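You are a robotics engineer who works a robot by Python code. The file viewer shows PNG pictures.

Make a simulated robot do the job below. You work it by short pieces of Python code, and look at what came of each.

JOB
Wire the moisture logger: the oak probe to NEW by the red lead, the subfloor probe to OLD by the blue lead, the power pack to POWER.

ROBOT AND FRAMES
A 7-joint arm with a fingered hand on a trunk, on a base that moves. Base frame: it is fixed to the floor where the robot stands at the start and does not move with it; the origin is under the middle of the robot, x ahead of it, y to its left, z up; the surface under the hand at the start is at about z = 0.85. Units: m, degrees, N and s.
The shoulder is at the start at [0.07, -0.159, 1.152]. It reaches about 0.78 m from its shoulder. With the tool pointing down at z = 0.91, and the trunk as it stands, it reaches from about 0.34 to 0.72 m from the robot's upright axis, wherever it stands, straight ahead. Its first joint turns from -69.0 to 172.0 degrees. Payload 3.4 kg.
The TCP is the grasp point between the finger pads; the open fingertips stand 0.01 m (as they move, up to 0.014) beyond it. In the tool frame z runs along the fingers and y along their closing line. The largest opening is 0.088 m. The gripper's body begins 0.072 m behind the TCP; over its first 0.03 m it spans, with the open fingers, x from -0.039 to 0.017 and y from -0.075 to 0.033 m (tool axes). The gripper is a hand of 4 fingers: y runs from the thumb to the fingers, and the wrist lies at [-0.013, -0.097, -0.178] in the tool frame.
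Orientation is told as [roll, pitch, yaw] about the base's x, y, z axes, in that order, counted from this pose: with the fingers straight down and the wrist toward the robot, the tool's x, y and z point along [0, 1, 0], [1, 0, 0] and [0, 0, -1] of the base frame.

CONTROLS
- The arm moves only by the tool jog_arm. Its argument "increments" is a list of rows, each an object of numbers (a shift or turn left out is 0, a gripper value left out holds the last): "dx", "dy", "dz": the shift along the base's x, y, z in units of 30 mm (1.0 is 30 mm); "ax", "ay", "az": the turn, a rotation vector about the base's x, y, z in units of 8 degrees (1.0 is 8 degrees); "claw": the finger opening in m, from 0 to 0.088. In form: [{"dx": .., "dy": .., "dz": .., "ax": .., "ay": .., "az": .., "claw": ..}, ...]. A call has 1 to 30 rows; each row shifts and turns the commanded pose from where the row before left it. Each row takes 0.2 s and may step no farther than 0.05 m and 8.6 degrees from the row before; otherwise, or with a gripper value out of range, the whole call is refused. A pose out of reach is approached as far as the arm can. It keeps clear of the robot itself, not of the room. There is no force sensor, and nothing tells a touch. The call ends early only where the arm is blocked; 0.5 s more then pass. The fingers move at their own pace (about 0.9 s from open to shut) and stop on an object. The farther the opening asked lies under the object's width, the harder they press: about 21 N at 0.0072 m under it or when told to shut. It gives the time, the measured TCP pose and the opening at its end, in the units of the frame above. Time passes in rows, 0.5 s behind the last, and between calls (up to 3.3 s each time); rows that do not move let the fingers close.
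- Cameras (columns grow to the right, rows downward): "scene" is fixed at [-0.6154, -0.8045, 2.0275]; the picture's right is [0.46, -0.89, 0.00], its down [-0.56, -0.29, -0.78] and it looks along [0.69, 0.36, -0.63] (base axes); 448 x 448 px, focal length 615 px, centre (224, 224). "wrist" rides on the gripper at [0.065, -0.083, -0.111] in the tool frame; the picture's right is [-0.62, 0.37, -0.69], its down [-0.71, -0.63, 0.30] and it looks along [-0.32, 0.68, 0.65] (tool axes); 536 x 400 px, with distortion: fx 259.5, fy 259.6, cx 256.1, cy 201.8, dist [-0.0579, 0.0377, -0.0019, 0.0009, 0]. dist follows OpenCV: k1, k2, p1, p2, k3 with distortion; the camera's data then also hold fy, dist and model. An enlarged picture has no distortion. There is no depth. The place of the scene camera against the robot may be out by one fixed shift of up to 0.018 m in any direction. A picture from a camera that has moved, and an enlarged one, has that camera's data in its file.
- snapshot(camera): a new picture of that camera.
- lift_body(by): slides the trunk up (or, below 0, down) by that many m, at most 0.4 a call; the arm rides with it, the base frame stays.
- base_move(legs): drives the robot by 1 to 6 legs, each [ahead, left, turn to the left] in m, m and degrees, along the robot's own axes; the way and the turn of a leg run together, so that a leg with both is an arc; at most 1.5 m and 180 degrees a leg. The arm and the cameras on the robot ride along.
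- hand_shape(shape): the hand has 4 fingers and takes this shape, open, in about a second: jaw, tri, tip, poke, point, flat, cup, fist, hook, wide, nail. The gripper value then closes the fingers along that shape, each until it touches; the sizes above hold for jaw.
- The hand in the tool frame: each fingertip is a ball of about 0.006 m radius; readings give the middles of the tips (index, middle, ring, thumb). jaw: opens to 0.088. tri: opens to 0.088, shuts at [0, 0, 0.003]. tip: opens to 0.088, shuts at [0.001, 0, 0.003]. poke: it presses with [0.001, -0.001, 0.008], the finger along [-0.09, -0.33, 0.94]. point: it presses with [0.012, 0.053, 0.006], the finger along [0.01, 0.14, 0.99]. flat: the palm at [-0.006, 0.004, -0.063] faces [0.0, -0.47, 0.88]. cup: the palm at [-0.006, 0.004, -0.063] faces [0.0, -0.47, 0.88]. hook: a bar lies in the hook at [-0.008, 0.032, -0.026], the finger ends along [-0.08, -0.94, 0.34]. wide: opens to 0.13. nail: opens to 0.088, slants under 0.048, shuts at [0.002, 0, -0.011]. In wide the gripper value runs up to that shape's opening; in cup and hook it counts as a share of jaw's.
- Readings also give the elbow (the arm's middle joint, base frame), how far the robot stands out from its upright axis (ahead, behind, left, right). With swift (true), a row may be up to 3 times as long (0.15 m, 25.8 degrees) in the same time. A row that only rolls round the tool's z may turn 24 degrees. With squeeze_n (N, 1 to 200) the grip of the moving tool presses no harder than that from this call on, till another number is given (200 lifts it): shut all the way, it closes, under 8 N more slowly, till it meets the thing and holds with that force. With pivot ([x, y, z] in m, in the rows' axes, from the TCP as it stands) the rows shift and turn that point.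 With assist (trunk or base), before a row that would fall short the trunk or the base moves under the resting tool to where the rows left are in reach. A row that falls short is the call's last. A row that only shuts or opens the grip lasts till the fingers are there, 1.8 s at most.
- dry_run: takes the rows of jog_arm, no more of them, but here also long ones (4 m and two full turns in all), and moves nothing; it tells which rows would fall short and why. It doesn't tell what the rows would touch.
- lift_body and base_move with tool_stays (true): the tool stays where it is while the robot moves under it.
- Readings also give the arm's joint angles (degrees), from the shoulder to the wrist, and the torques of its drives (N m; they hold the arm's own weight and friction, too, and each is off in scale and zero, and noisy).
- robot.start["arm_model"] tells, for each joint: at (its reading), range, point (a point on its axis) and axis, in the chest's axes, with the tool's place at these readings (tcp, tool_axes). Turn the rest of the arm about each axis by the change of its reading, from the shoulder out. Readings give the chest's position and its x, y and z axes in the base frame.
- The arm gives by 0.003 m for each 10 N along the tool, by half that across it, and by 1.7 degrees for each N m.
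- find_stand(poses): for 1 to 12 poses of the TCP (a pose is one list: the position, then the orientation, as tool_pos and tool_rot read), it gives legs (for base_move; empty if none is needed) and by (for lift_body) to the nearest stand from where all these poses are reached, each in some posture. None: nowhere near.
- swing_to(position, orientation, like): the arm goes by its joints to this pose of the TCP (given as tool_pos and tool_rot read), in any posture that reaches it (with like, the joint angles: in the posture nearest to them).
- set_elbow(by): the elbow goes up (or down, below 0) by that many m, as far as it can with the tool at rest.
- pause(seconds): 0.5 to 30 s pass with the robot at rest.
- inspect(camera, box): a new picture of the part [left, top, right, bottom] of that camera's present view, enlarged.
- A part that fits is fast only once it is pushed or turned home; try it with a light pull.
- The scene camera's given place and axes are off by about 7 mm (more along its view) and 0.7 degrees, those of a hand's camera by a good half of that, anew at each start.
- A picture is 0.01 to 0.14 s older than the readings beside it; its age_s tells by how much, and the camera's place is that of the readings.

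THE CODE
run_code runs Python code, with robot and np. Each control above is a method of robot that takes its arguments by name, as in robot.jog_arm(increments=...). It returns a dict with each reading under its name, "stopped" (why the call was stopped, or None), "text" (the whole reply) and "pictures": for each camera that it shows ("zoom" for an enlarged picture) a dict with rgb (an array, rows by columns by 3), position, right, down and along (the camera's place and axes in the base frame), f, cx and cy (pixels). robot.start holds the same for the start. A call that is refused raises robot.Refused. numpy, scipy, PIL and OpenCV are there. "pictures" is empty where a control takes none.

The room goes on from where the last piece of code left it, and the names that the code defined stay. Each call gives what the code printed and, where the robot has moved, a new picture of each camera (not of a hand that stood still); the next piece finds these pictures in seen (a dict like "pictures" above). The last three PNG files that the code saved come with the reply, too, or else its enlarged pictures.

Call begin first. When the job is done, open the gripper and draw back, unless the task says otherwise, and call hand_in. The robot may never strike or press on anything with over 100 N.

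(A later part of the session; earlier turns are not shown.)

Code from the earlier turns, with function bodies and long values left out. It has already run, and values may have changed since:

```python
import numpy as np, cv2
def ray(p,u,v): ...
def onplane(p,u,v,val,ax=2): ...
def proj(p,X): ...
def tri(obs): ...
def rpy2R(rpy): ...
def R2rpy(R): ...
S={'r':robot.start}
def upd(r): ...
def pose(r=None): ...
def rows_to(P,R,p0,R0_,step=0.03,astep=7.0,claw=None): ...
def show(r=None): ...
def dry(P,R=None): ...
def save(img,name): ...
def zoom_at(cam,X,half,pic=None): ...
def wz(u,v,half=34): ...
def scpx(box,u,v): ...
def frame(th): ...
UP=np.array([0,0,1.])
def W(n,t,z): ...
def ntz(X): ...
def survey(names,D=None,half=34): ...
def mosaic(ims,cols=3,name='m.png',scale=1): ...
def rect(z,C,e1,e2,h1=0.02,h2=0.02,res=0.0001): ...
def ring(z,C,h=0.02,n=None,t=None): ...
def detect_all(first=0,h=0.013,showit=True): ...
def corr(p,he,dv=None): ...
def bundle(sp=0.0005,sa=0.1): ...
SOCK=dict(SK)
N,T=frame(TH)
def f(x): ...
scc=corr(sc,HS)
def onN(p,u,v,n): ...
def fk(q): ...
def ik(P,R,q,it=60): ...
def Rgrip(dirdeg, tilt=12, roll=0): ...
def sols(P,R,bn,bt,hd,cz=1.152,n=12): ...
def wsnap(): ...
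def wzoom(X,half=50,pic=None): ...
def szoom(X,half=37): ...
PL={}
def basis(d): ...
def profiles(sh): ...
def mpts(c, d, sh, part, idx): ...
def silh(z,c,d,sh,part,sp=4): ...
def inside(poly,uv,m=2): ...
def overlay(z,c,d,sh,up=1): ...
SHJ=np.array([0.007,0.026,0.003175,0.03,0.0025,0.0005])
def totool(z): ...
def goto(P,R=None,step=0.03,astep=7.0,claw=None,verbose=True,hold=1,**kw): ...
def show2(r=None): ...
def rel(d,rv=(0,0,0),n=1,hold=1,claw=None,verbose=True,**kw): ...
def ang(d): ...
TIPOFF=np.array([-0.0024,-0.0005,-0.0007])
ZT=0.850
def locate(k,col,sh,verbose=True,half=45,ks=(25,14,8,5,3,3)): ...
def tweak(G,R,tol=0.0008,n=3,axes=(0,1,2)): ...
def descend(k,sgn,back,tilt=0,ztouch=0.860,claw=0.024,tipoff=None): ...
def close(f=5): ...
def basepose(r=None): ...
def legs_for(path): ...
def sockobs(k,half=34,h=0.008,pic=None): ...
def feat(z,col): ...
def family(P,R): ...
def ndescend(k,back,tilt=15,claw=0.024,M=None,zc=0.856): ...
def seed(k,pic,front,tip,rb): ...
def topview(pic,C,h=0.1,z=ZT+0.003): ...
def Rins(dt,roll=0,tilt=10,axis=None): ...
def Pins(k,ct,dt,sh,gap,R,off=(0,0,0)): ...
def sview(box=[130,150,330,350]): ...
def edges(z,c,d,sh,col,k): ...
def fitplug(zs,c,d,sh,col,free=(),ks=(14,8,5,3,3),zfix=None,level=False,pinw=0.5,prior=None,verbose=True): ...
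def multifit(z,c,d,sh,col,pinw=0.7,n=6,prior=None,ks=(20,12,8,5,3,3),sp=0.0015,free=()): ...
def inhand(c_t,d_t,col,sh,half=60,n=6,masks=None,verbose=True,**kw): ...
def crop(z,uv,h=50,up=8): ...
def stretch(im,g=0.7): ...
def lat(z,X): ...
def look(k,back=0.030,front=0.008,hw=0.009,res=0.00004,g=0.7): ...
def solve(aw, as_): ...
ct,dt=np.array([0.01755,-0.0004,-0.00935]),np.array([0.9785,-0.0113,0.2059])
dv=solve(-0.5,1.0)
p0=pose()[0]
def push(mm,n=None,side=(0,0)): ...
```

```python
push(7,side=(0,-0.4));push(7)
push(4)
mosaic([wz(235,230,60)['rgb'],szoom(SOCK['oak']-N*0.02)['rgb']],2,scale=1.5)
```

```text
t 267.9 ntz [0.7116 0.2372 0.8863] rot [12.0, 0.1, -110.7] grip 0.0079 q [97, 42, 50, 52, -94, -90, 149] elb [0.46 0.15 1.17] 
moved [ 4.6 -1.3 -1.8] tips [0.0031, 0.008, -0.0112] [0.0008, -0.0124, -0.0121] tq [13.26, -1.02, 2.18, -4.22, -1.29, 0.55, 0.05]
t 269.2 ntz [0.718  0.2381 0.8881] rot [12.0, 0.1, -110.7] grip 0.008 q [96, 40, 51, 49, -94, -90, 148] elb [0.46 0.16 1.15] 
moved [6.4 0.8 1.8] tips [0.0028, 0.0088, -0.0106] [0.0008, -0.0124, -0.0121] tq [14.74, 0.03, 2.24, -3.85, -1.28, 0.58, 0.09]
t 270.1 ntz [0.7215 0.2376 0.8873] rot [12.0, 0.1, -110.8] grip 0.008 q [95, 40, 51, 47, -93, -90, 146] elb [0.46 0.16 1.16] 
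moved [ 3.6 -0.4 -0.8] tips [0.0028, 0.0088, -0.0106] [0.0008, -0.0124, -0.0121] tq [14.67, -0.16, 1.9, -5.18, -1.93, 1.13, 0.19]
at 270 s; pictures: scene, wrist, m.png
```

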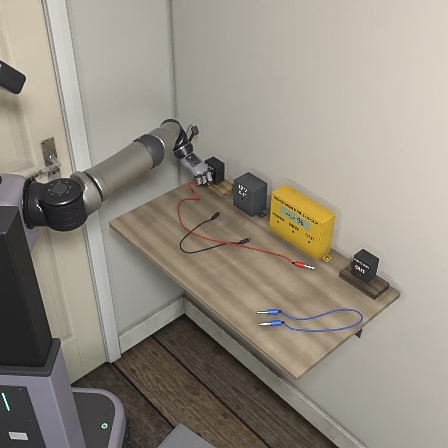

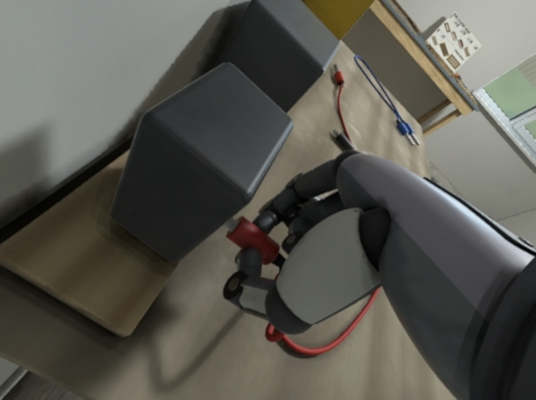

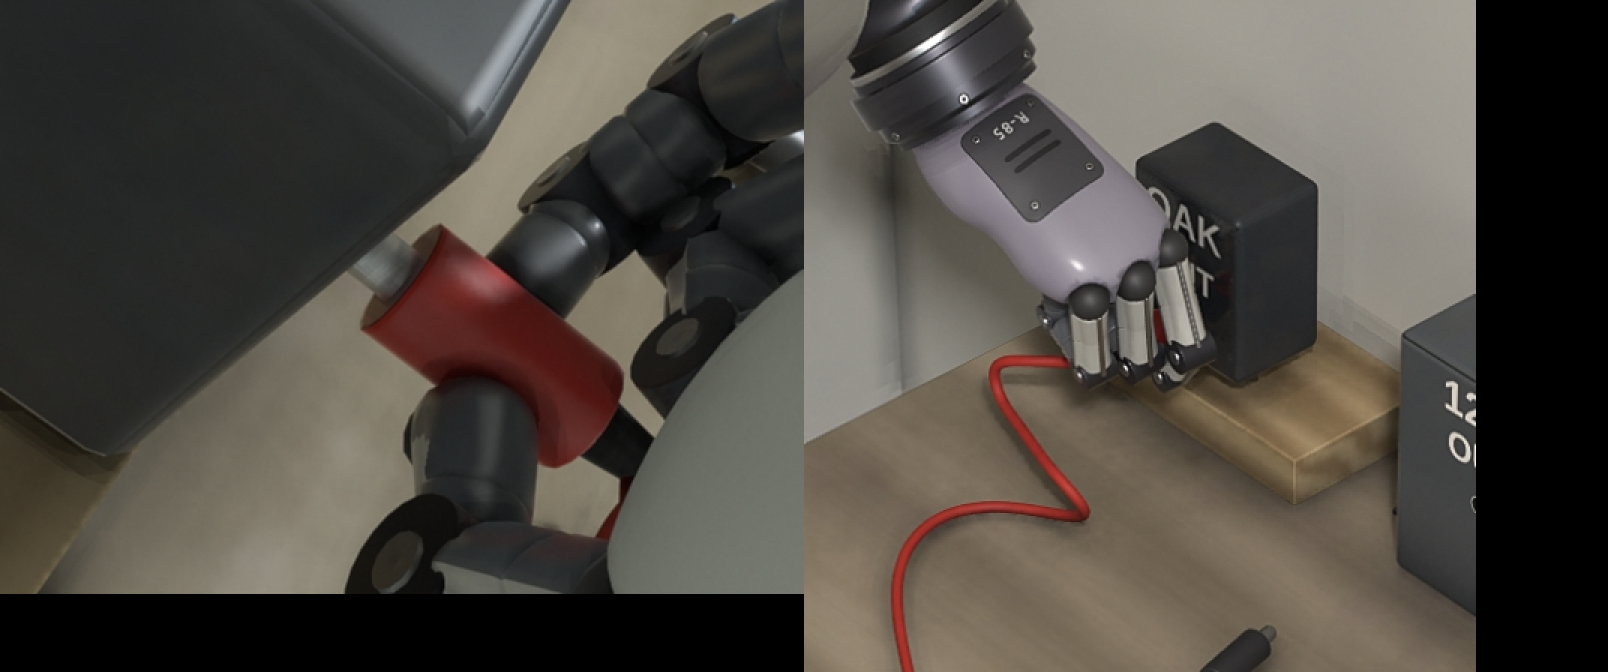

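```python
def force(tq0):
    r=S['r'];CA=np.array(r['chest axes']).T;p,R,pts,axs=fk(r['joint angles'])
    J=np.cross(axs,p-pts);w=np.array([0.15,0.15,0.3,0.4,1,1,1]);dt_=np.array(r['joint torques'])-tq0
    F=np.linalg.lstsq(J*w[:,None],dt_*w,rcond=None)[0];return ntz(CA@F).round(1)
TQ0=np.array([12.5,-2.0,3.1,-3.0,-0.36,-0.25,-0.02]);print('force',force(TQ0))
def seat(k,ct,dt,col,sh,off=0.0):
    p,R=pose();z=totool(wzoom(p+R@(ct-0.008*dt),45))
    dn=R.T@N
    c2,d2=multifit(z,ct,dt,sh,col,n=3,pinw=0.05,ks=(14,8,5,3,3),prior=lambda c,d:(d-dn)/0.01)
    print('in hand',(c2*1000).round(1),d2.round(3),'score',round(multifit.res[0][0]),'gap mm',round(((SOCK[k]-(p+R@c2))@N+off)*1000,1))
    return c2,d2,overlay(z,c2,d2,sh)
c_,d_,im0=seat('oak',ct,dt,'red',SHJ,0.0025)
r=upd(robot.jog_arm(increments=[{'claw':0.0},{'dx':0.0}],squeeze_n=20))
push(4);print('force',force(TQ0));c_,d_,im1=seat('oak',c_,d_,'red',SHJ,0.0025)
push(3);print('force',force(TQ0));c_,d_,im2=seat('oak',c_,d_,'red',SHJ,0.0025)
mosaic([im0,im1,im2],3)
```

```text
force [11.1 -0.9 -1.6]
in hand [14.7 -0.4 -8.6] [ 0.978 -0.024  0.208] score 101 gap mm 11.0
t 271.6 ntz [0.7251 0.2382 0.8869] rot [12.0, 0.1, -110.7] grip 0.0077 q [95, 38, 51, 44, -93, -89, 145] elb [0.46 0.16 1.15] 
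moved [ 3.3  0.1 -0.2] tips [0.0028, 0.0086, -0.0103] [0.0011, -0.0106, -0.0136] tq [14.7, 0.01, 1.8, -5.35, -1.94, 1.07, 0.19]
force [11.  -1.3 -1.1]
in hand [ 14.8  -1.6 -11.4] [ 0.983 -0.035  0.183] score 89 gap mm 8.0
t 272.5 ntz [0.7278 0.2382 0.8882] rot [12.0, 0.1, -110.7] grip 0.0077 q [94, 38, 51, 43, -93, -89, 144] elb [0.46 0.17 1.15] 
moved [2.8 0.  1.3] tips [0.0031, 0.0086, -0.0113] [0.0011, -0.0106, -0.0136] tq [14.54, 0.94, 1.58, -5.98, -2.09, 1.01, 0.18]
force [11.6 -2.4 -0.9]
in hand [ 14.7  -1.2 -10.1] [ 0.982 -0.022  0.186] score 84 gap mm 5.0
at 273 s; pictures: scene, wrist, m.png
```

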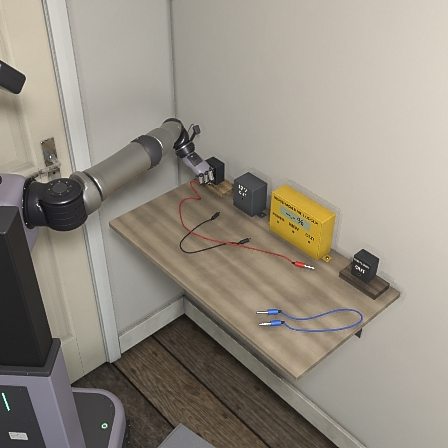

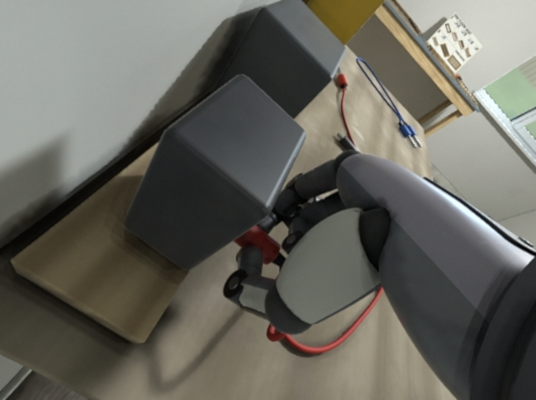

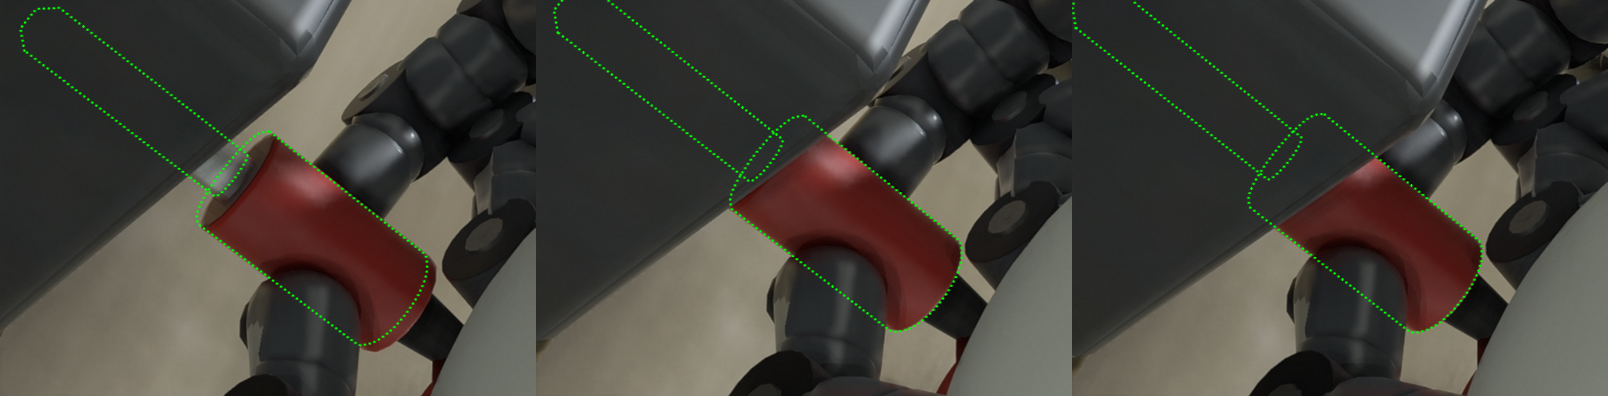

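```python
ims=[]
for i in range(4):
    push(2.5);F=force(TQ0);print('force',F);c_,d_,im=seat('oak',c_,d_,'red',SHJ,0.0025);ims.append(im)
    if F[0]>18: break
mosaic(ims+[szoom(SOCK['oak']-N*0.02)['rgb']],3)
```

```text
t 273.2 ntz [0.7301 0.2379 0.8873] rot [12.0, 0.1, -110.7] grip 0.0077 q [93, 37, 51, 41, -92, -89, 143] elb [0.46 0.17 1.15] 
moved [ 2.2 -0.3 -0.9] tips [0.0031, 0.0094, -0.0101] [0.0011, -0.0106, -0.0136] tq [14.87, 0.58, 1.66, -5.64, -1.92, 1.01, 0.13]
force [10.8 -1.8 -0.6]
in hand [13.   1.5 -6.2] [ 0.979 -0.037  0.202] score 72 gap mm 3.7
t 273.9 ntz [0.7315 0.239  0.8884] rot [12.0, 0.0, -110.7] grip 0.0076 q [93, 36, 51, 39, -92, -89, 142] elb [0.46 0.17 1.14] 
moved [1.4 1.  1.1] tips [0.0016, 0.0081, -0.0111] [0.0019, -0.0109, -0.0117] tq [16.83, 2.16, 0.95, -5.91, -2.6, 1.68, 0.26]
force [15.5 -2.1 -1. ]
in hand [10.2  4.5 -3.1] [ 0.98  -0.015  0.196] score 66 gap mm 4.5
t 274.9 ntz [0.7342 0.2394 0.8881] rot [12.1, 0.0, -110.8] grip 0.0077 q [92, 36, 51, 37, -92, -89, 141] elb [0.45 0.18 1.14] 
moved [ 2.7  0.4 -0.3] tips [0.0036, 0.0082, -0.0098] [-0.001, -0.0114, -0.0113] tq [15.62, 1.62, 1.04, -6.72, -2.66, 1.74, 0.22]
force [16.3 -2.6 -1.1]
in hand [ 9.1  3.8 -5.9] [ 0.979 -0.028  0.2  ] score 66 gap mm 3.4
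t 275.7 ntz [0.7354 0.2389 0.8877] rot [12.0, 0.0, -110.8] grip 0.0074 q [92, 35, 51, 36, -92, -89, 140] elb [0.45 0.18 1.14] 
moved [ 1.2 -0.5 -0.4] tips [0.0036, 0.0082, -0.0098] [-0.0023, -0.0104, -0.0128] tq [17.47, 1.09, 1.26, -6.76, -2.91, 2.37, 0.29]
force [18.8 -0.7  0.1]
in hand [ 6.5  5.8 -5.2] [ 0.982 -0.006  0.187] score 62 gap mm 4.6
at 276 s; pictures: scene, wrist, m.png
```

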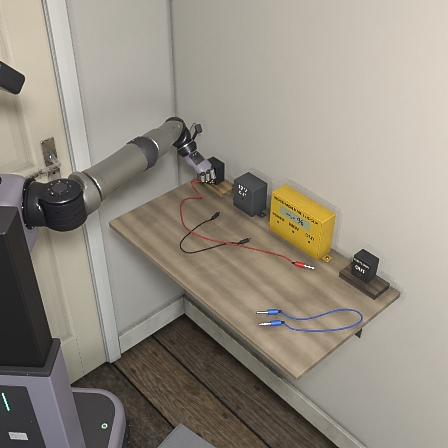

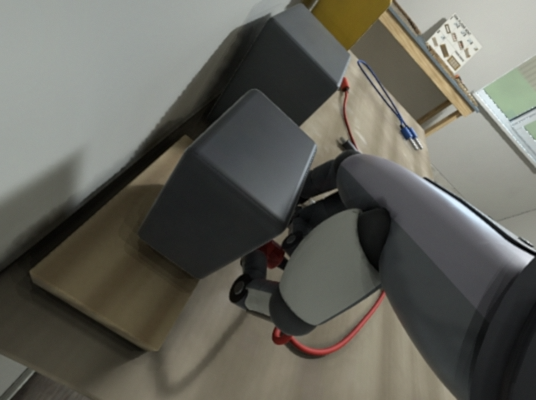

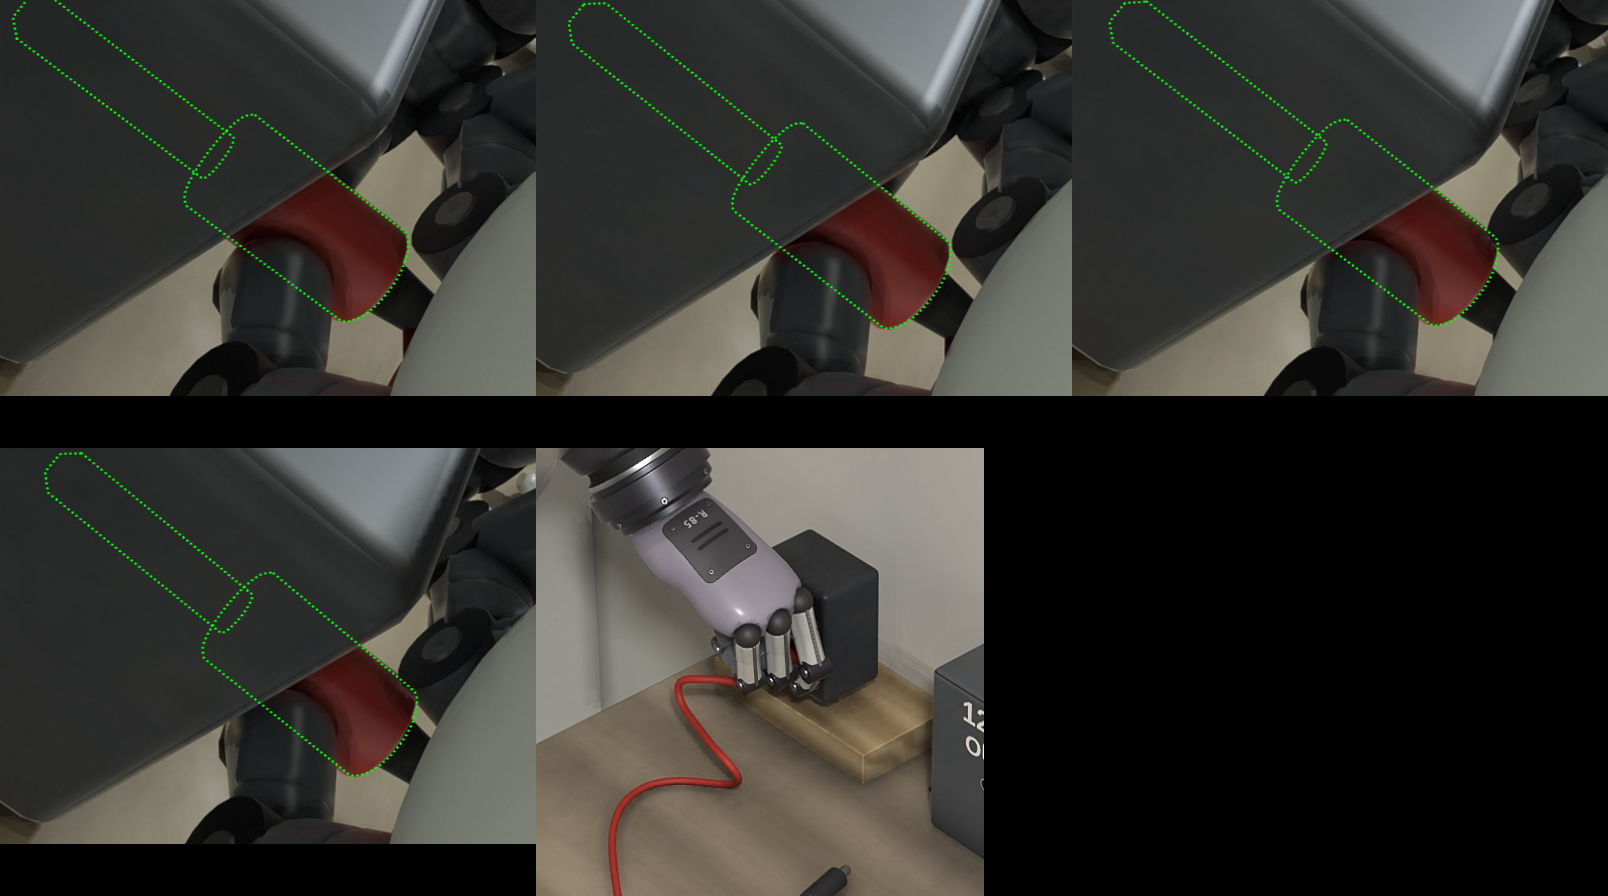

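```python
push(-5);print(force(TQ0))
rel([0,0,0],claw=0.03,hold=4)
rel(UP*0.02-N*0.004,n=4)
rel(UP*0.012-N*0.028,n=4)
look('oak',back=0.036,front=0.008,hw=0.01,res=0.00005)
```

```text
t 276.8 ntz [0.7346 0.2382 0.8881] rot [12.1, 0.0, -110.7] grip 0.0077 q [93, 36, 51, 38, -92, -89, 142] elb [0.46 0.17 1.15] 
moved [-0.8 -0.7  0.4] tips [0.0036, 0.0082, -0.0098] [-0.002, -0.0111, -0.0134] tq [14.59, 0.64, 1.47, -5.32, -1.65, 0.95, 0.11]
[ 9.9 -1.9 -1.4]
t 278.8 ntz [0.737  0.2384 0.888 ] rot [11.9, 0.1, -110.7] grip 0.0297 q [93, 36, 51, 38, -92, -89, 141] elb [0.46 0.17 1.15] 
t 280.4 ntz [0.7332 0.2384 0.9072] rot [12.0, 0.1, -110.7] grip 0.0297 q [97, 38, 50, 44, -92, -91, 143] elb [0.46 0.17 1.16] 
t 281.6 ntz [0.7032 0.2403 0.9205] rot [12.1, 0.1, -110.7] grip 0.0297 q [102, 44, 51, 59, -96, -95, 151] elb [0.46 0.13 1.18] 
lateral axes ntz [[0.0, -0.86, 0.5], [0.0, 0.68, 0.73]] px per mm 20.0 rows 400
at 282 s; pictures: scene, wrist, look.png
```

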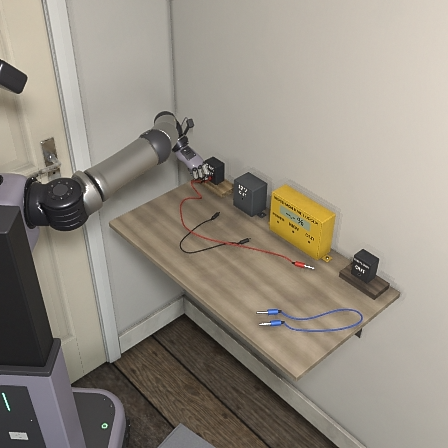

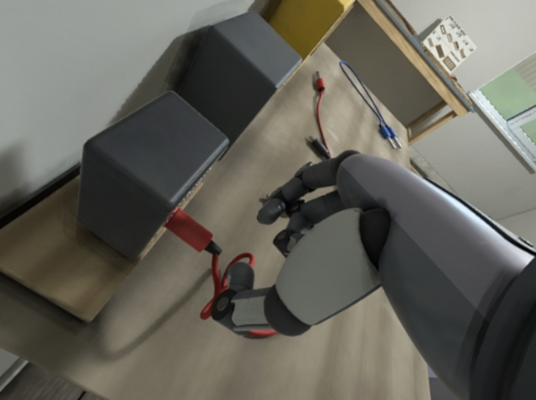

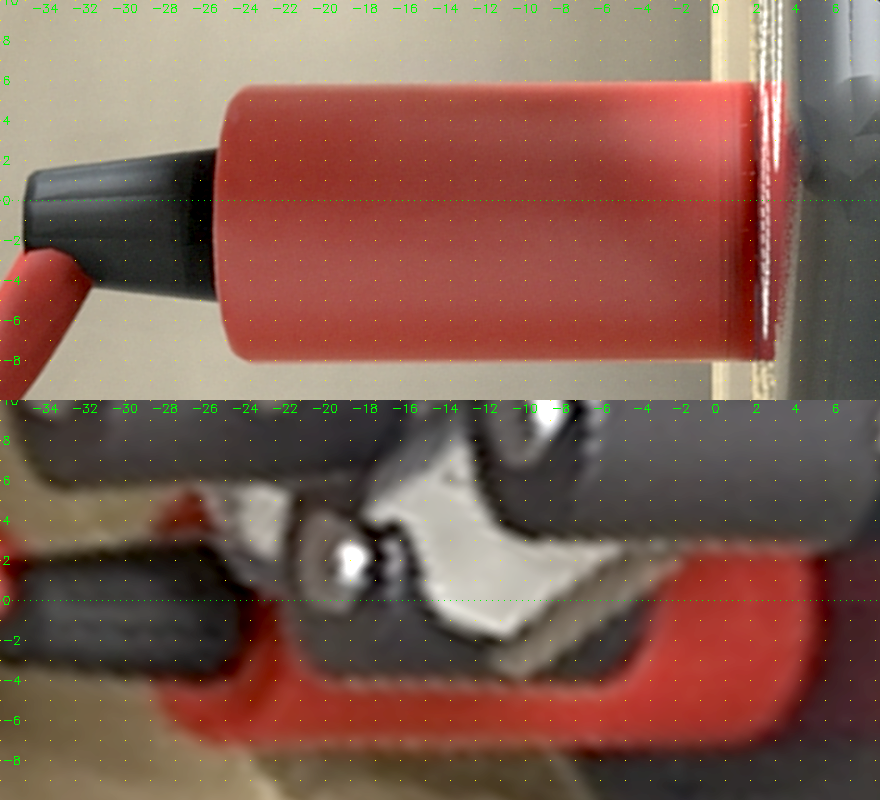

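```python
goto(W(0.64,0.22,0.97),rpy2R([5,0,-90]),step=0.02)
goto(W(0.60,-0.05,0.97),rpy2R([0,0,-40]))
upd(robot.hand_shape(shape='tri'))
goto(W(0.64,-0.23,0.915),rpy2R([0,0,0]),claw=0.026)
PL['red2']=(onplane(scc,303.5,265.5,0.857),frame(-85)[0]);print(ntz(PL['red2'][0]))
def locate(k,col,sh,half=45,n=4):
    c,d=PL[k];z=wzoom(c-0.005*d,half)
    c2,d2=multifit(z,c,d,sh,col,n=n,pinw=0.4,ks=(30,18,10,5,3,3),prior=lambda c,d:[(c[2]-ZT-sh[0])/0.0001,d[2]/0.01])
    d2=d2*[1,1,0];d2/=np.linalg.norm(d2)
    print(k,ntz(c2),'dir',round(ang(d2),1),'score',round(multifit.res[0][0]),'moved',ntz(c2-c).round(4));PL[k]=(c2,d2)
    return overlay(z,c2,d2,sh)
im=locate('red2','red',SHJ);mosaic([im,topview(wsnap(),PL['red2'][0])],2)
```

```text
t 283.1 ntz [0.6404 0.2189 0.9673] rot [5.1, 0.1, -89.8] grip 0.0297 q [121, 60, 47, 92, -103, -100, 142] elb [0.45 0.05 1.22] 
t 286.4 ntz [ 0.6004 -0.0508  0.9723] rot [-0.2, -0.4, -40.0] grip 0.0297 q [128, 132, 74, 117, -135, -87, 45] elb [ 0.25 -0.14  1.04] 
t 289.4 ntz [ 0.6378 -0.2305  0.9159] rot [0.3, -0.2, -0.1] grip 0.0257 q [131, 123, 81, 55, -97, -72, -46] elb [ 0.29 -0.13  1.06] 
[ 0.6974 -0.2057  0.857 ]
red2 [ 0.6983 -0.2088  0.8569] dir -83.0 score 122 moved [ 0.0008 -0.0031 -0.0001]
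at 289 s; pictures: scene, wrist, m.png
```

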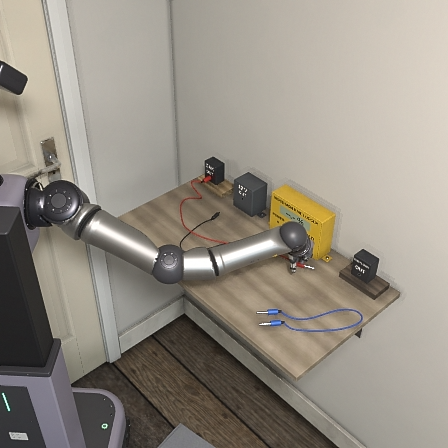

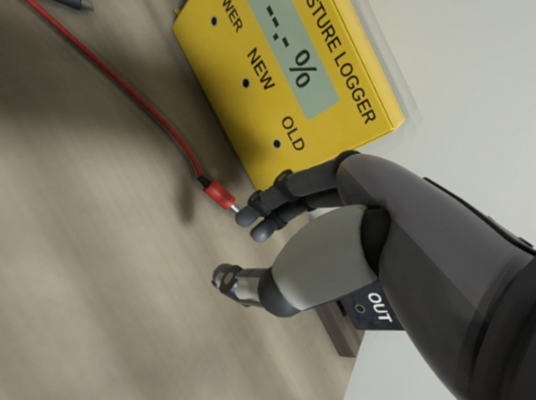

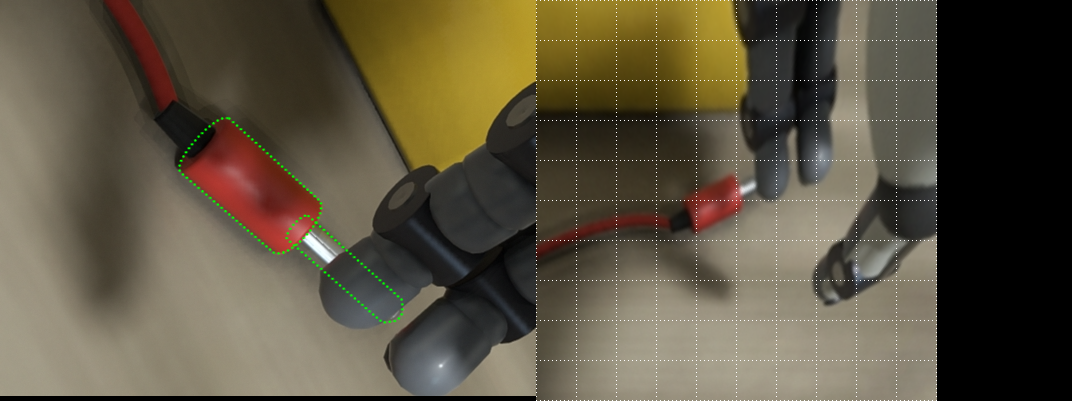

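```python
rel(UP*0.02-N*0.02,n=2)
r=upd(robot.hand_shape(shape='point'));print(r['fingertips'],r['grip_width'])
c,d=PL['red2'];yd=np.array([-d[1],d[0],0]);print(ntz(yd))
Rg=rpy2R([0,0,-15]);ft=np.array(r['fingertips'][0])+TIPOFF
X=c-0.022*d+0.018*yd;X[2]=0.8575;G=X-Rg@ft;print(ntz(X),ntz(G))
print(dry(G,Rg))
goto(G+UP*0.035,Rg);tweak(G+UP*0.03,Rg)
mosaic([wz(240,190,70)['rgb'],szoom(X)['rgb']],2,scale=1.3)
```

```text
t 290.4 ntz [ 0.6171 -0.2296  0.936 ] rot [0.2, -0.1, -0.2] grip 0.0257 q [129, 126, 87, 62, -99, -76, -43] elb [ 0.27 -0.14  1.06] 
[[0.0118, 0.0564, -0.001], [-0.009, -0.0068, -0.0438], [-0.0202, -0.0092, -0.0488], [0.0166, 0.0285, -0.022]] 0.0
[0.8929 0.4503 0.    ]
[ 0.7044 -0.1811  0.8575] [ 0.6495 -0.1951  0.8558]
every row is in reach
fingertips at the last pose, as now bent (base frame): [[0.605, -0.406, 0.855], [0.539, -0.41, 0.897], [0.534, -0.421, 0.903], [0.579, -0.395, 0.876]]
t 293.2 ntz [ 0.6512 -0.1959  0.8886] rot [-0.2, 0.1, -14.6] grip 0.0805 q [133, 128, 73, 70, -109, -62, -19] elb [ 0.28 -0.13  1.04] 
t 295.1 ntz [ 0.6487 -0.194   0.8854] rot [0.2, -0.2, -15.0] grip 0.0805 q [132, 129, 73, 71, -109, -62, -18] elb [ 0.27 -0.13  1.04]
at 295 s; pictures: scene, wrist, m.png
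```

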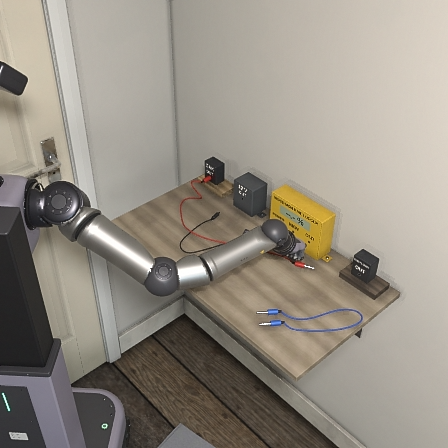

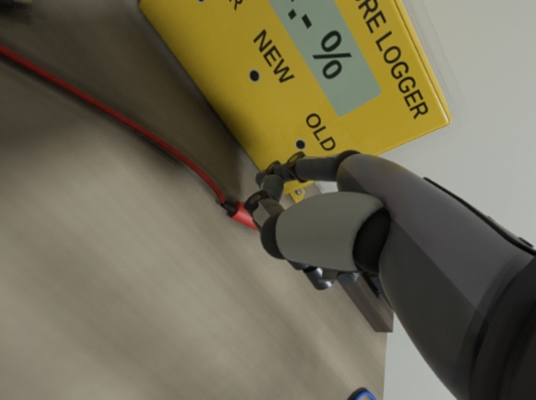

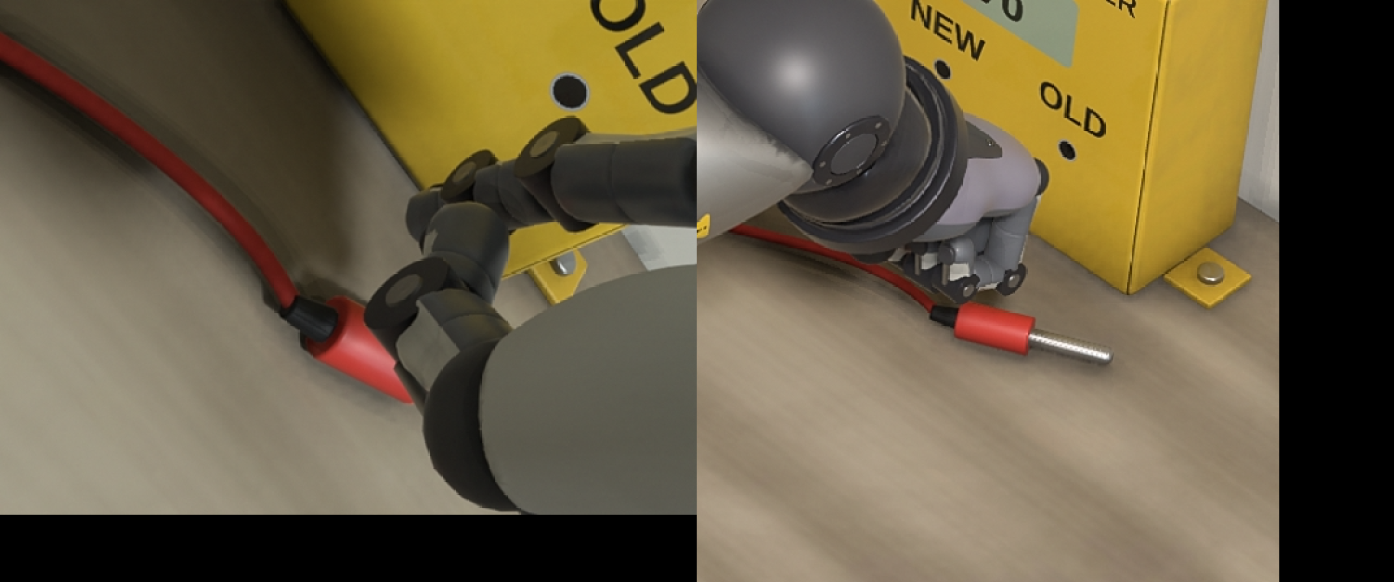

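```python
rel(UP*(0.866-pose()[0][2]),n=3);tweak(G+UP*0.008,Rg,axes=(0,1),n=2)
rel(UP*(0.857-pose()[0][2]),n=3)
a0=wz(240,190,70)['rgb']
rel(-N*0.03+T*0.003,n=6);a1=wz(240,190,70)['rgb']
rel(-N*0.03+T*0.006,n=6);a2=wz(240,190,70)['rgb']
rel(N*0.004+UP*0.05,n=5)
mosaic([a0,a1,a2],3)
```

```text
t 296.2 ntz [ 0.6511 -0.1946  0.8657] rot [0.1, -0.2, -15.1] grip 0.0805 q [134, 129, 70, 69, -108, -59, -19] elb [ 0.27 -0.13  1.04] 
t 296.7 ntz [ 0.6495 -0.1946  0.8664] rot [0.0, 0.1, -15.0] grip 0.0805 q [133, 129, 70, 69, -108, -59, -19] elb [ 0.27 -0.13  1.04] 
t 297.7 ntz [ 0.6491 -0.1945  0.8563] rot [0.0, 0.1, -15.0] grip 0.0805 q [134, 129, 68, 68, -108, -58, -20] elb [ 0.27 -0.13  1.04] 
t 299.4 ntz [ 0.6184 -0.19    0.8574] rot [-0.1, 0.0, -15.0] grip 0.0805 q [131, 136, 72, 78, -110, -60, -17] elb [ 0.24 -0.13  1.03] 
t 301.0 ntz [ 0.5885 -0.1856  0.8573] rot [-0.1, 0.0, -15.0] grip 0.0805 q [129, 142, 74, 86, -112, -61, -16] elb [ 0.21 -0.13  1.02] 
t 302.4 ntz [ 0.5931 -0.1855  0.9074] rot [-0.1, 0.1, -15.0] grip 0.0805 q [126, 140, 80, 88, -110, -67, -13] elb [ 0.22 -0.14  1.04]
at 302 s; pictures: scene, wrist, m.png
```

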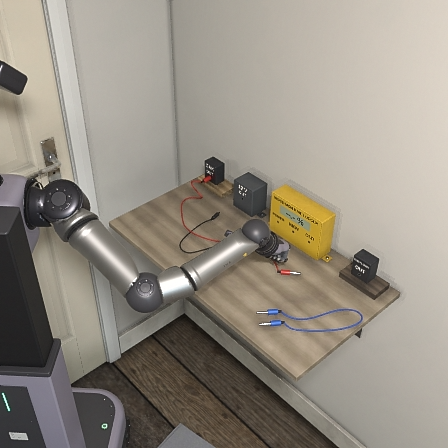

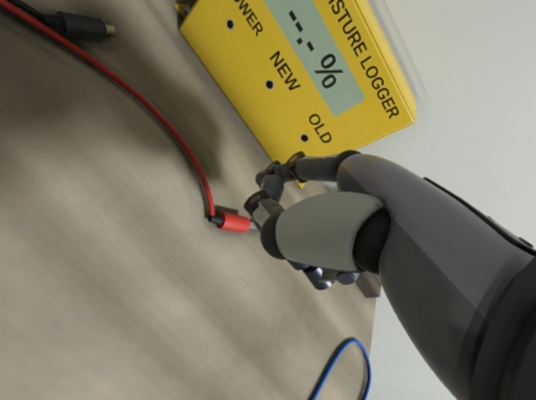

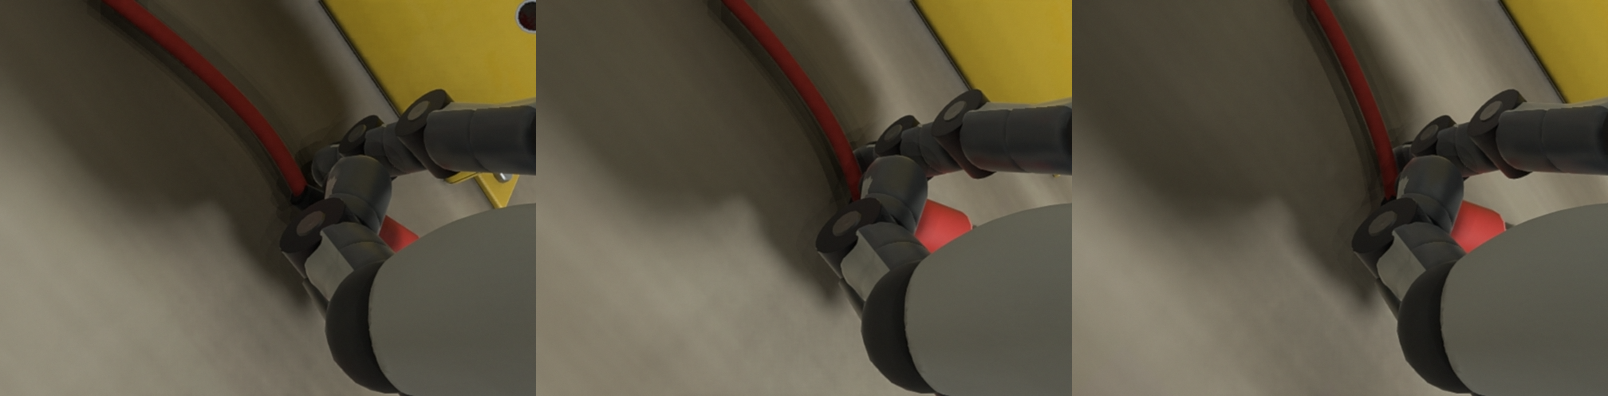

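```python
r=upd(robot.set_elbow(by=0.12));show2()
pic=wsnap();c=onplane(pic,249,225,0.857);b_=onplane(pic,223,221,0.857);d=(c-b_)/np.linalg.norm(c-b_);PL['red2']=(c,d)
im=locate('red2','red',SHJ)
c,d=PL['red2'];yd=np.array([-d[1],d[0],0])
X=c-0.022*d+0.018*yd;X[2]=0.8575;G=X-Rg@ft;print(ntz(X),ntz(G))
tv=topview(wsnap(),c)
q=(X-c);cv2.circle(tv,(int(200-q@T/0.0005),int(200-q@N/0.0005)),12,(0,255,0),1)
mosaic([im,tv],2)
```

```text
t 303.9 ntz [ 0.5948 -0.1846  0.908 ] rot [-0.1, 0.1, -15.0] grip 0.0805 q [88, 134, 78, 88, -83, -40, -9] elb [ 0.21 -0.17  1.16] 
red2 [ 0.6497 -0.2031  0.8569] dir -68.5 score 132 moved [-0.0045  0.0031 -0.0001]
[ 0.6487 -0.1747  0.8575] [ 0.5938 -0.1887  0.8558]
at 304 s; pictures: scene, wrist, m.png
```

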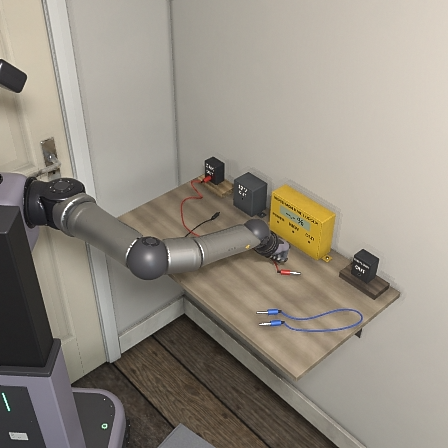

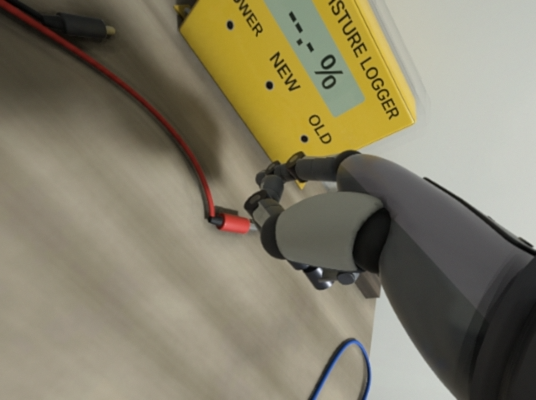

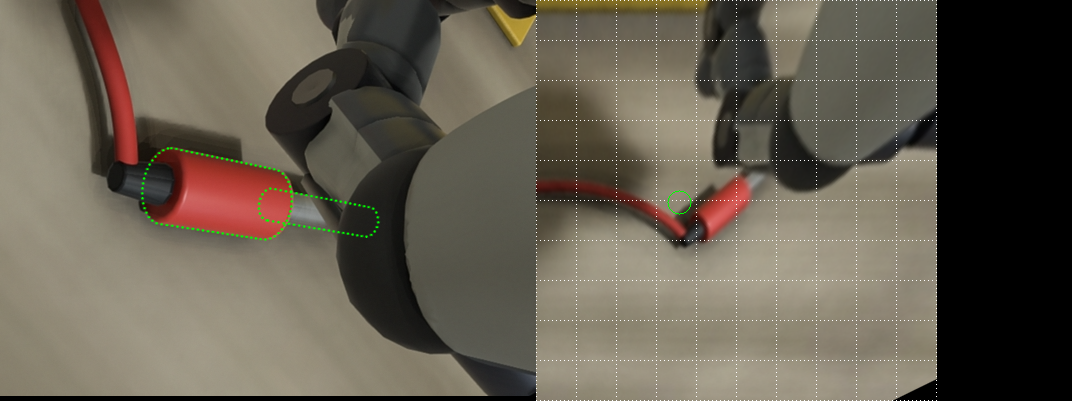

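```python
upd(robot.hand_shape(shape='tri'))
c,d=PL['red2'];Rg=Rgrip(ang(-d),0,0)
goto(c+0.015*d+UP*0.05,Rg,claw=0.026)
im=locate('red2','red',SHJ)
print(dry(W(0.57,-0.10,0.88),rpy2R([0,0,85])))
descend('red2',-1,0.013)
a0=wz(245,245,50)['rgb'];close(5);a1=wz(245,245,50)['rgb']
r=rel([0,0,0.02],n=5);print(r['fingertips']);a2=wz(245,245,50)['rgb']
mosaic([im,a0,a1,a2],2)
```

```text
t 307.2 ntz [ 0.6578 -0.2152  0.9055] rot [-0.5, -0.1, 21.7] grip 0.027 q [152, 100, 42, 12, -67, -79, -86] elb [ 0.38 -0.08  1.12] 
red2 [ 0.6497 -0.2012  0.8568] dir -69.3 score 190 moved [ 0.      0.0019 -0.0001]
every row is in reach
fingertips at the last pose, as now bent (base frame): [[0.497, -0.267, 0.877], [0.511, -0.268, 0.877], [0.523, -0.294, 0.927], [0.501, -0.306, 0.878]]
t 311.6 ntz [ 0.6431 -0.1875  0.8745] rot [-0.3, -0.1, 20.4] grip 0.0247 q [124, 116, 65, 47, -70, -68, -70] elb [ 0.32 -0.13  1.09] 
t 312.8 ntz [ 0.6399 -0.1893  0.8638] rot [-0.3, -0.1, 20.4] grip 0.0247 q [125, 116, 62, 46, -69, -67, -71] elb [ 0.31 -0.12  1.09] 
t 313.6 ntz [ 0.6405 -0.1882  0.8598] rot [-0.3, -0.1, 20.4] grip 0.0247 q [126, 116, 61, 45, -68, -67, -72] elb [ 0.32 -0.13  1.08] 
err tool mm [0.5 0.9 3.2]
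closed 0.0076 [[0.0066, 0.0088, 0.0044], [-0.007, 0.0101, 0.0029], [-0.0216, -0.0053, -0.0486], [0.0008, -0.014, 0.0023]] [ 0.6405 -0.1886  0.8602]
t 316.6 ntz [ 0.6408 -0.1885  0.8783] rot [-0.2, -0.1, 20.4] grip 0.009 q [122, 116, 66, 47, -69, -68, -70] elb [ 0.31 -0.13  1.09] 
[[0.0078, 0.008, 0.0037], [-0.0072, 0.01, 0.0027], [-0.0208, -0.0045, -0.054], [-0.0009, -0.0127, 0.0031]]
at 317 s; pictures: scene, wrist, m.png
```

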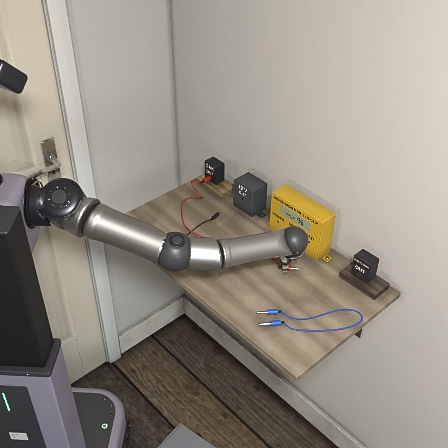

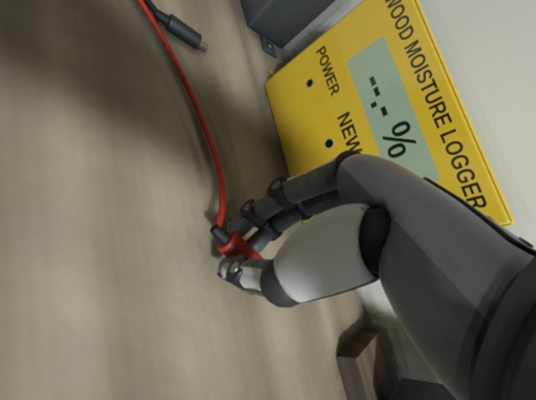

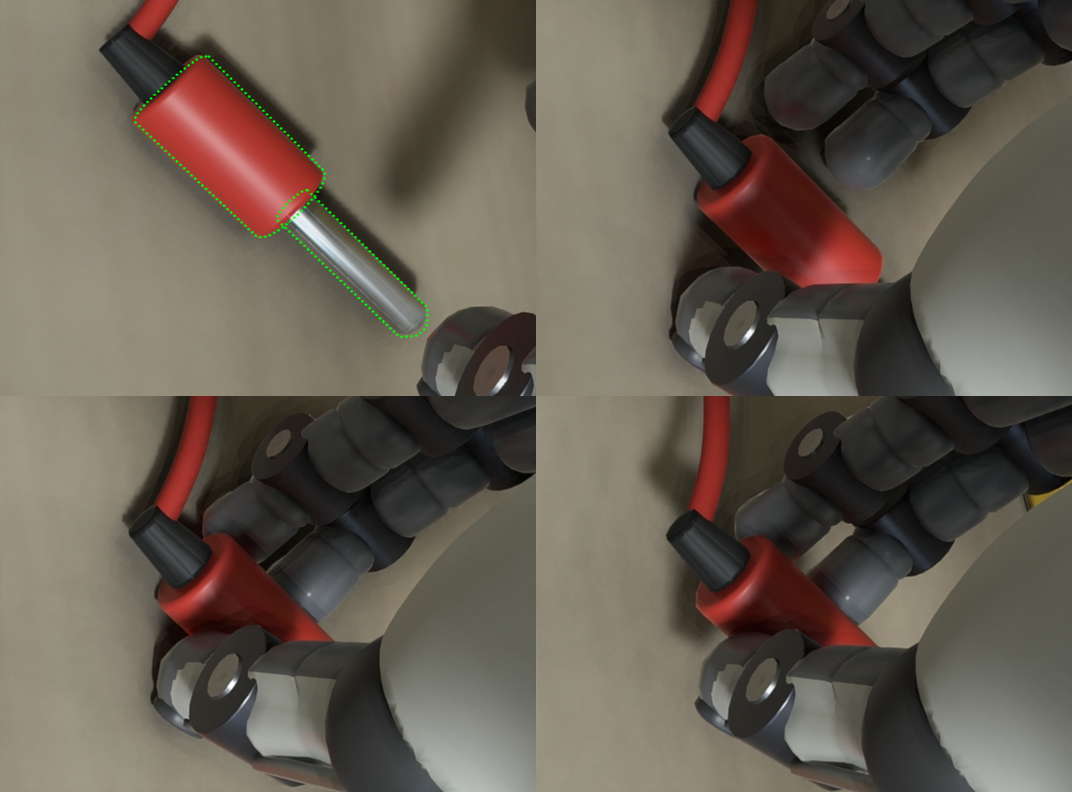

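```python
upd(robot.jog_arm(increments=[{'claw':0.0}],squeeze_n=8))
goto(W(0.56,-0.16,0.89),rpy2R([0,0,40]),step=0.012,astep=4)
goto(W(0.53,-0.13,0.88),rpy2R([0,0,78]),step=0.012,astep=4)
goto(W(0.53,-0.13,0.866),rpy2R([0,0,78]),step=0.006)
a0=wz(245,245,50)['rgb']
rel([0,0,0.8600-pose()[0][2]],n=3)
p,R=pose();PL['red2']=(p+R@np.array([-0.0155,-0.001,0.003]),-R[:,0])
rel([0,0,0],claw=0.028,hold=4)
rel([0,0,0.07],n=6)
goto(W(0.53,-0.13,0.96),rpy2R([0,0,-20]))
upd(robot.hand_shape(shape='nail'))
goto(W(0.51,-0.12,0.91),Rgrip(-25,10,0),claw=0.026)
```

```text
t 319.3 ntz [ 0.556  -0.1591  0.8928] rot [-0.1, -0.2, 40.4] grip 0.0083 q [115, 131, 75, 70, -71, -80, -78] elb [ 0.24 -0.15  1.09] 
t 321.9 ntz [ 0.5321 -0.1326  0.8765] rot [0.2, -0.1, 77.5] grip 0.0083 q [118, 124, 68, 65, -69, -97, -108] elb [ 0.28 -0.14  1.09] 
t 322.9 ntz [ 0.5301 -0.1306  0.8683] rot [-0.3, 0.2, 78.2] grip 0.0083 q [117, 124, 68, 66, -69, -96, -108] elb [ 0.27 -0.14  1.08] 
t 323.7 ntz [ 0.5303 -0.1279  0.8601] rot [-0.4, 0.2, 78.3] grip 0.0083 q [118, 124, 66, 66, -69, -95, -108] elb [ 0.27 -0.14  1.08] 
t 325.8 ntz [ 0.5308 -0.1288  0.8599] rot [-0.4, 0.1, 78.2] grip 0.026 q [118, 124, 66, 65, -69, -95, -109] elb [ 0.27 -0.15  1.08] 
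t 327.6 ntz [ 0.5318 -0.1288  0.9305] rot [-0.3, 0.2, 78.2] grip 0.0279 q [111, 124, 80, 70, -68, -102, -102] elb [ 0.27 -0.15  1.1 ] 
t 333.8 ntz [ 0.5275 -0.1311  0.9587] rot [0.4, 0.4, -19.9] grip 0.0279 q [-5, 147, 90, 115, 85, -30, -120] elb [0.32 0.   1.37] 
t 335.6 ntz [ 0.5279 -0.1303  0.9559] rot [0.8, 0.0, -23.1] grip 0.0387 q [2, 147, 90, 116, 85, -23, -121] elb [ 0.3  -0.02  1.37]
at 336 s; pictures: scene, wrist, 580_zoom.png
```

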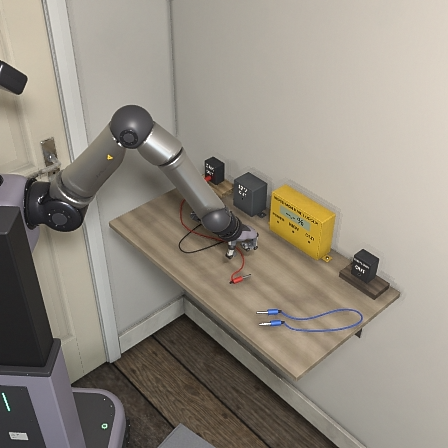

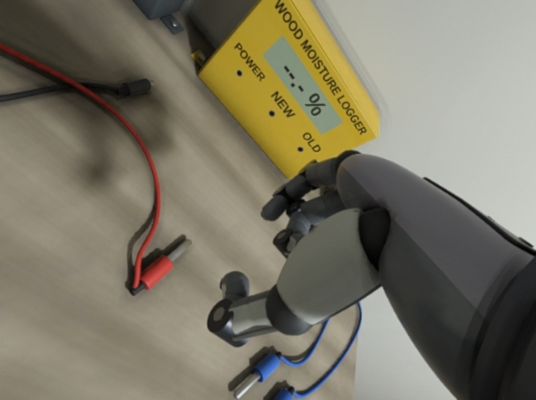

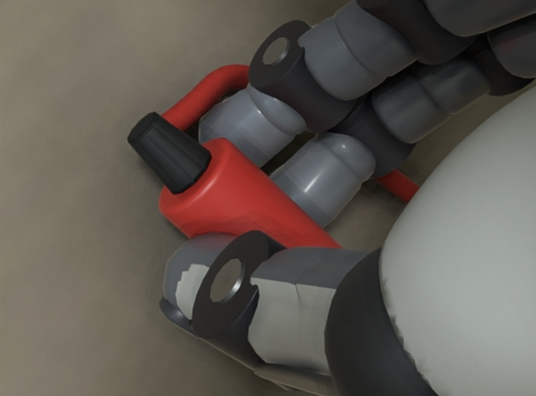

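```python
pic=wsnap();seed('red2',pic,(168,261),(191,241),0.007);im=locate('red2','red',SHJ);tv=topview(pic,PL['red2'][0])
r=upd(robot.set_elbow(by=-0.2));show2()
mosaic([im,tv],2)
```

```text
red2 [ 0.5336 -0.1277  0.8571] dir -34.5 score 193 moved [-0.0013  0.0006  0.0001]
t 336.9 ntz [ 0.5279 -0.1306  0.9564] rot [0.8, -0.1, -23.1] grip 0.0269 q [12, 147, 89, 116, 75, -15, -116] elb [ 0.28 -0.04  1.36]
at 337 s; pictures: scene, wrist, m.png
```

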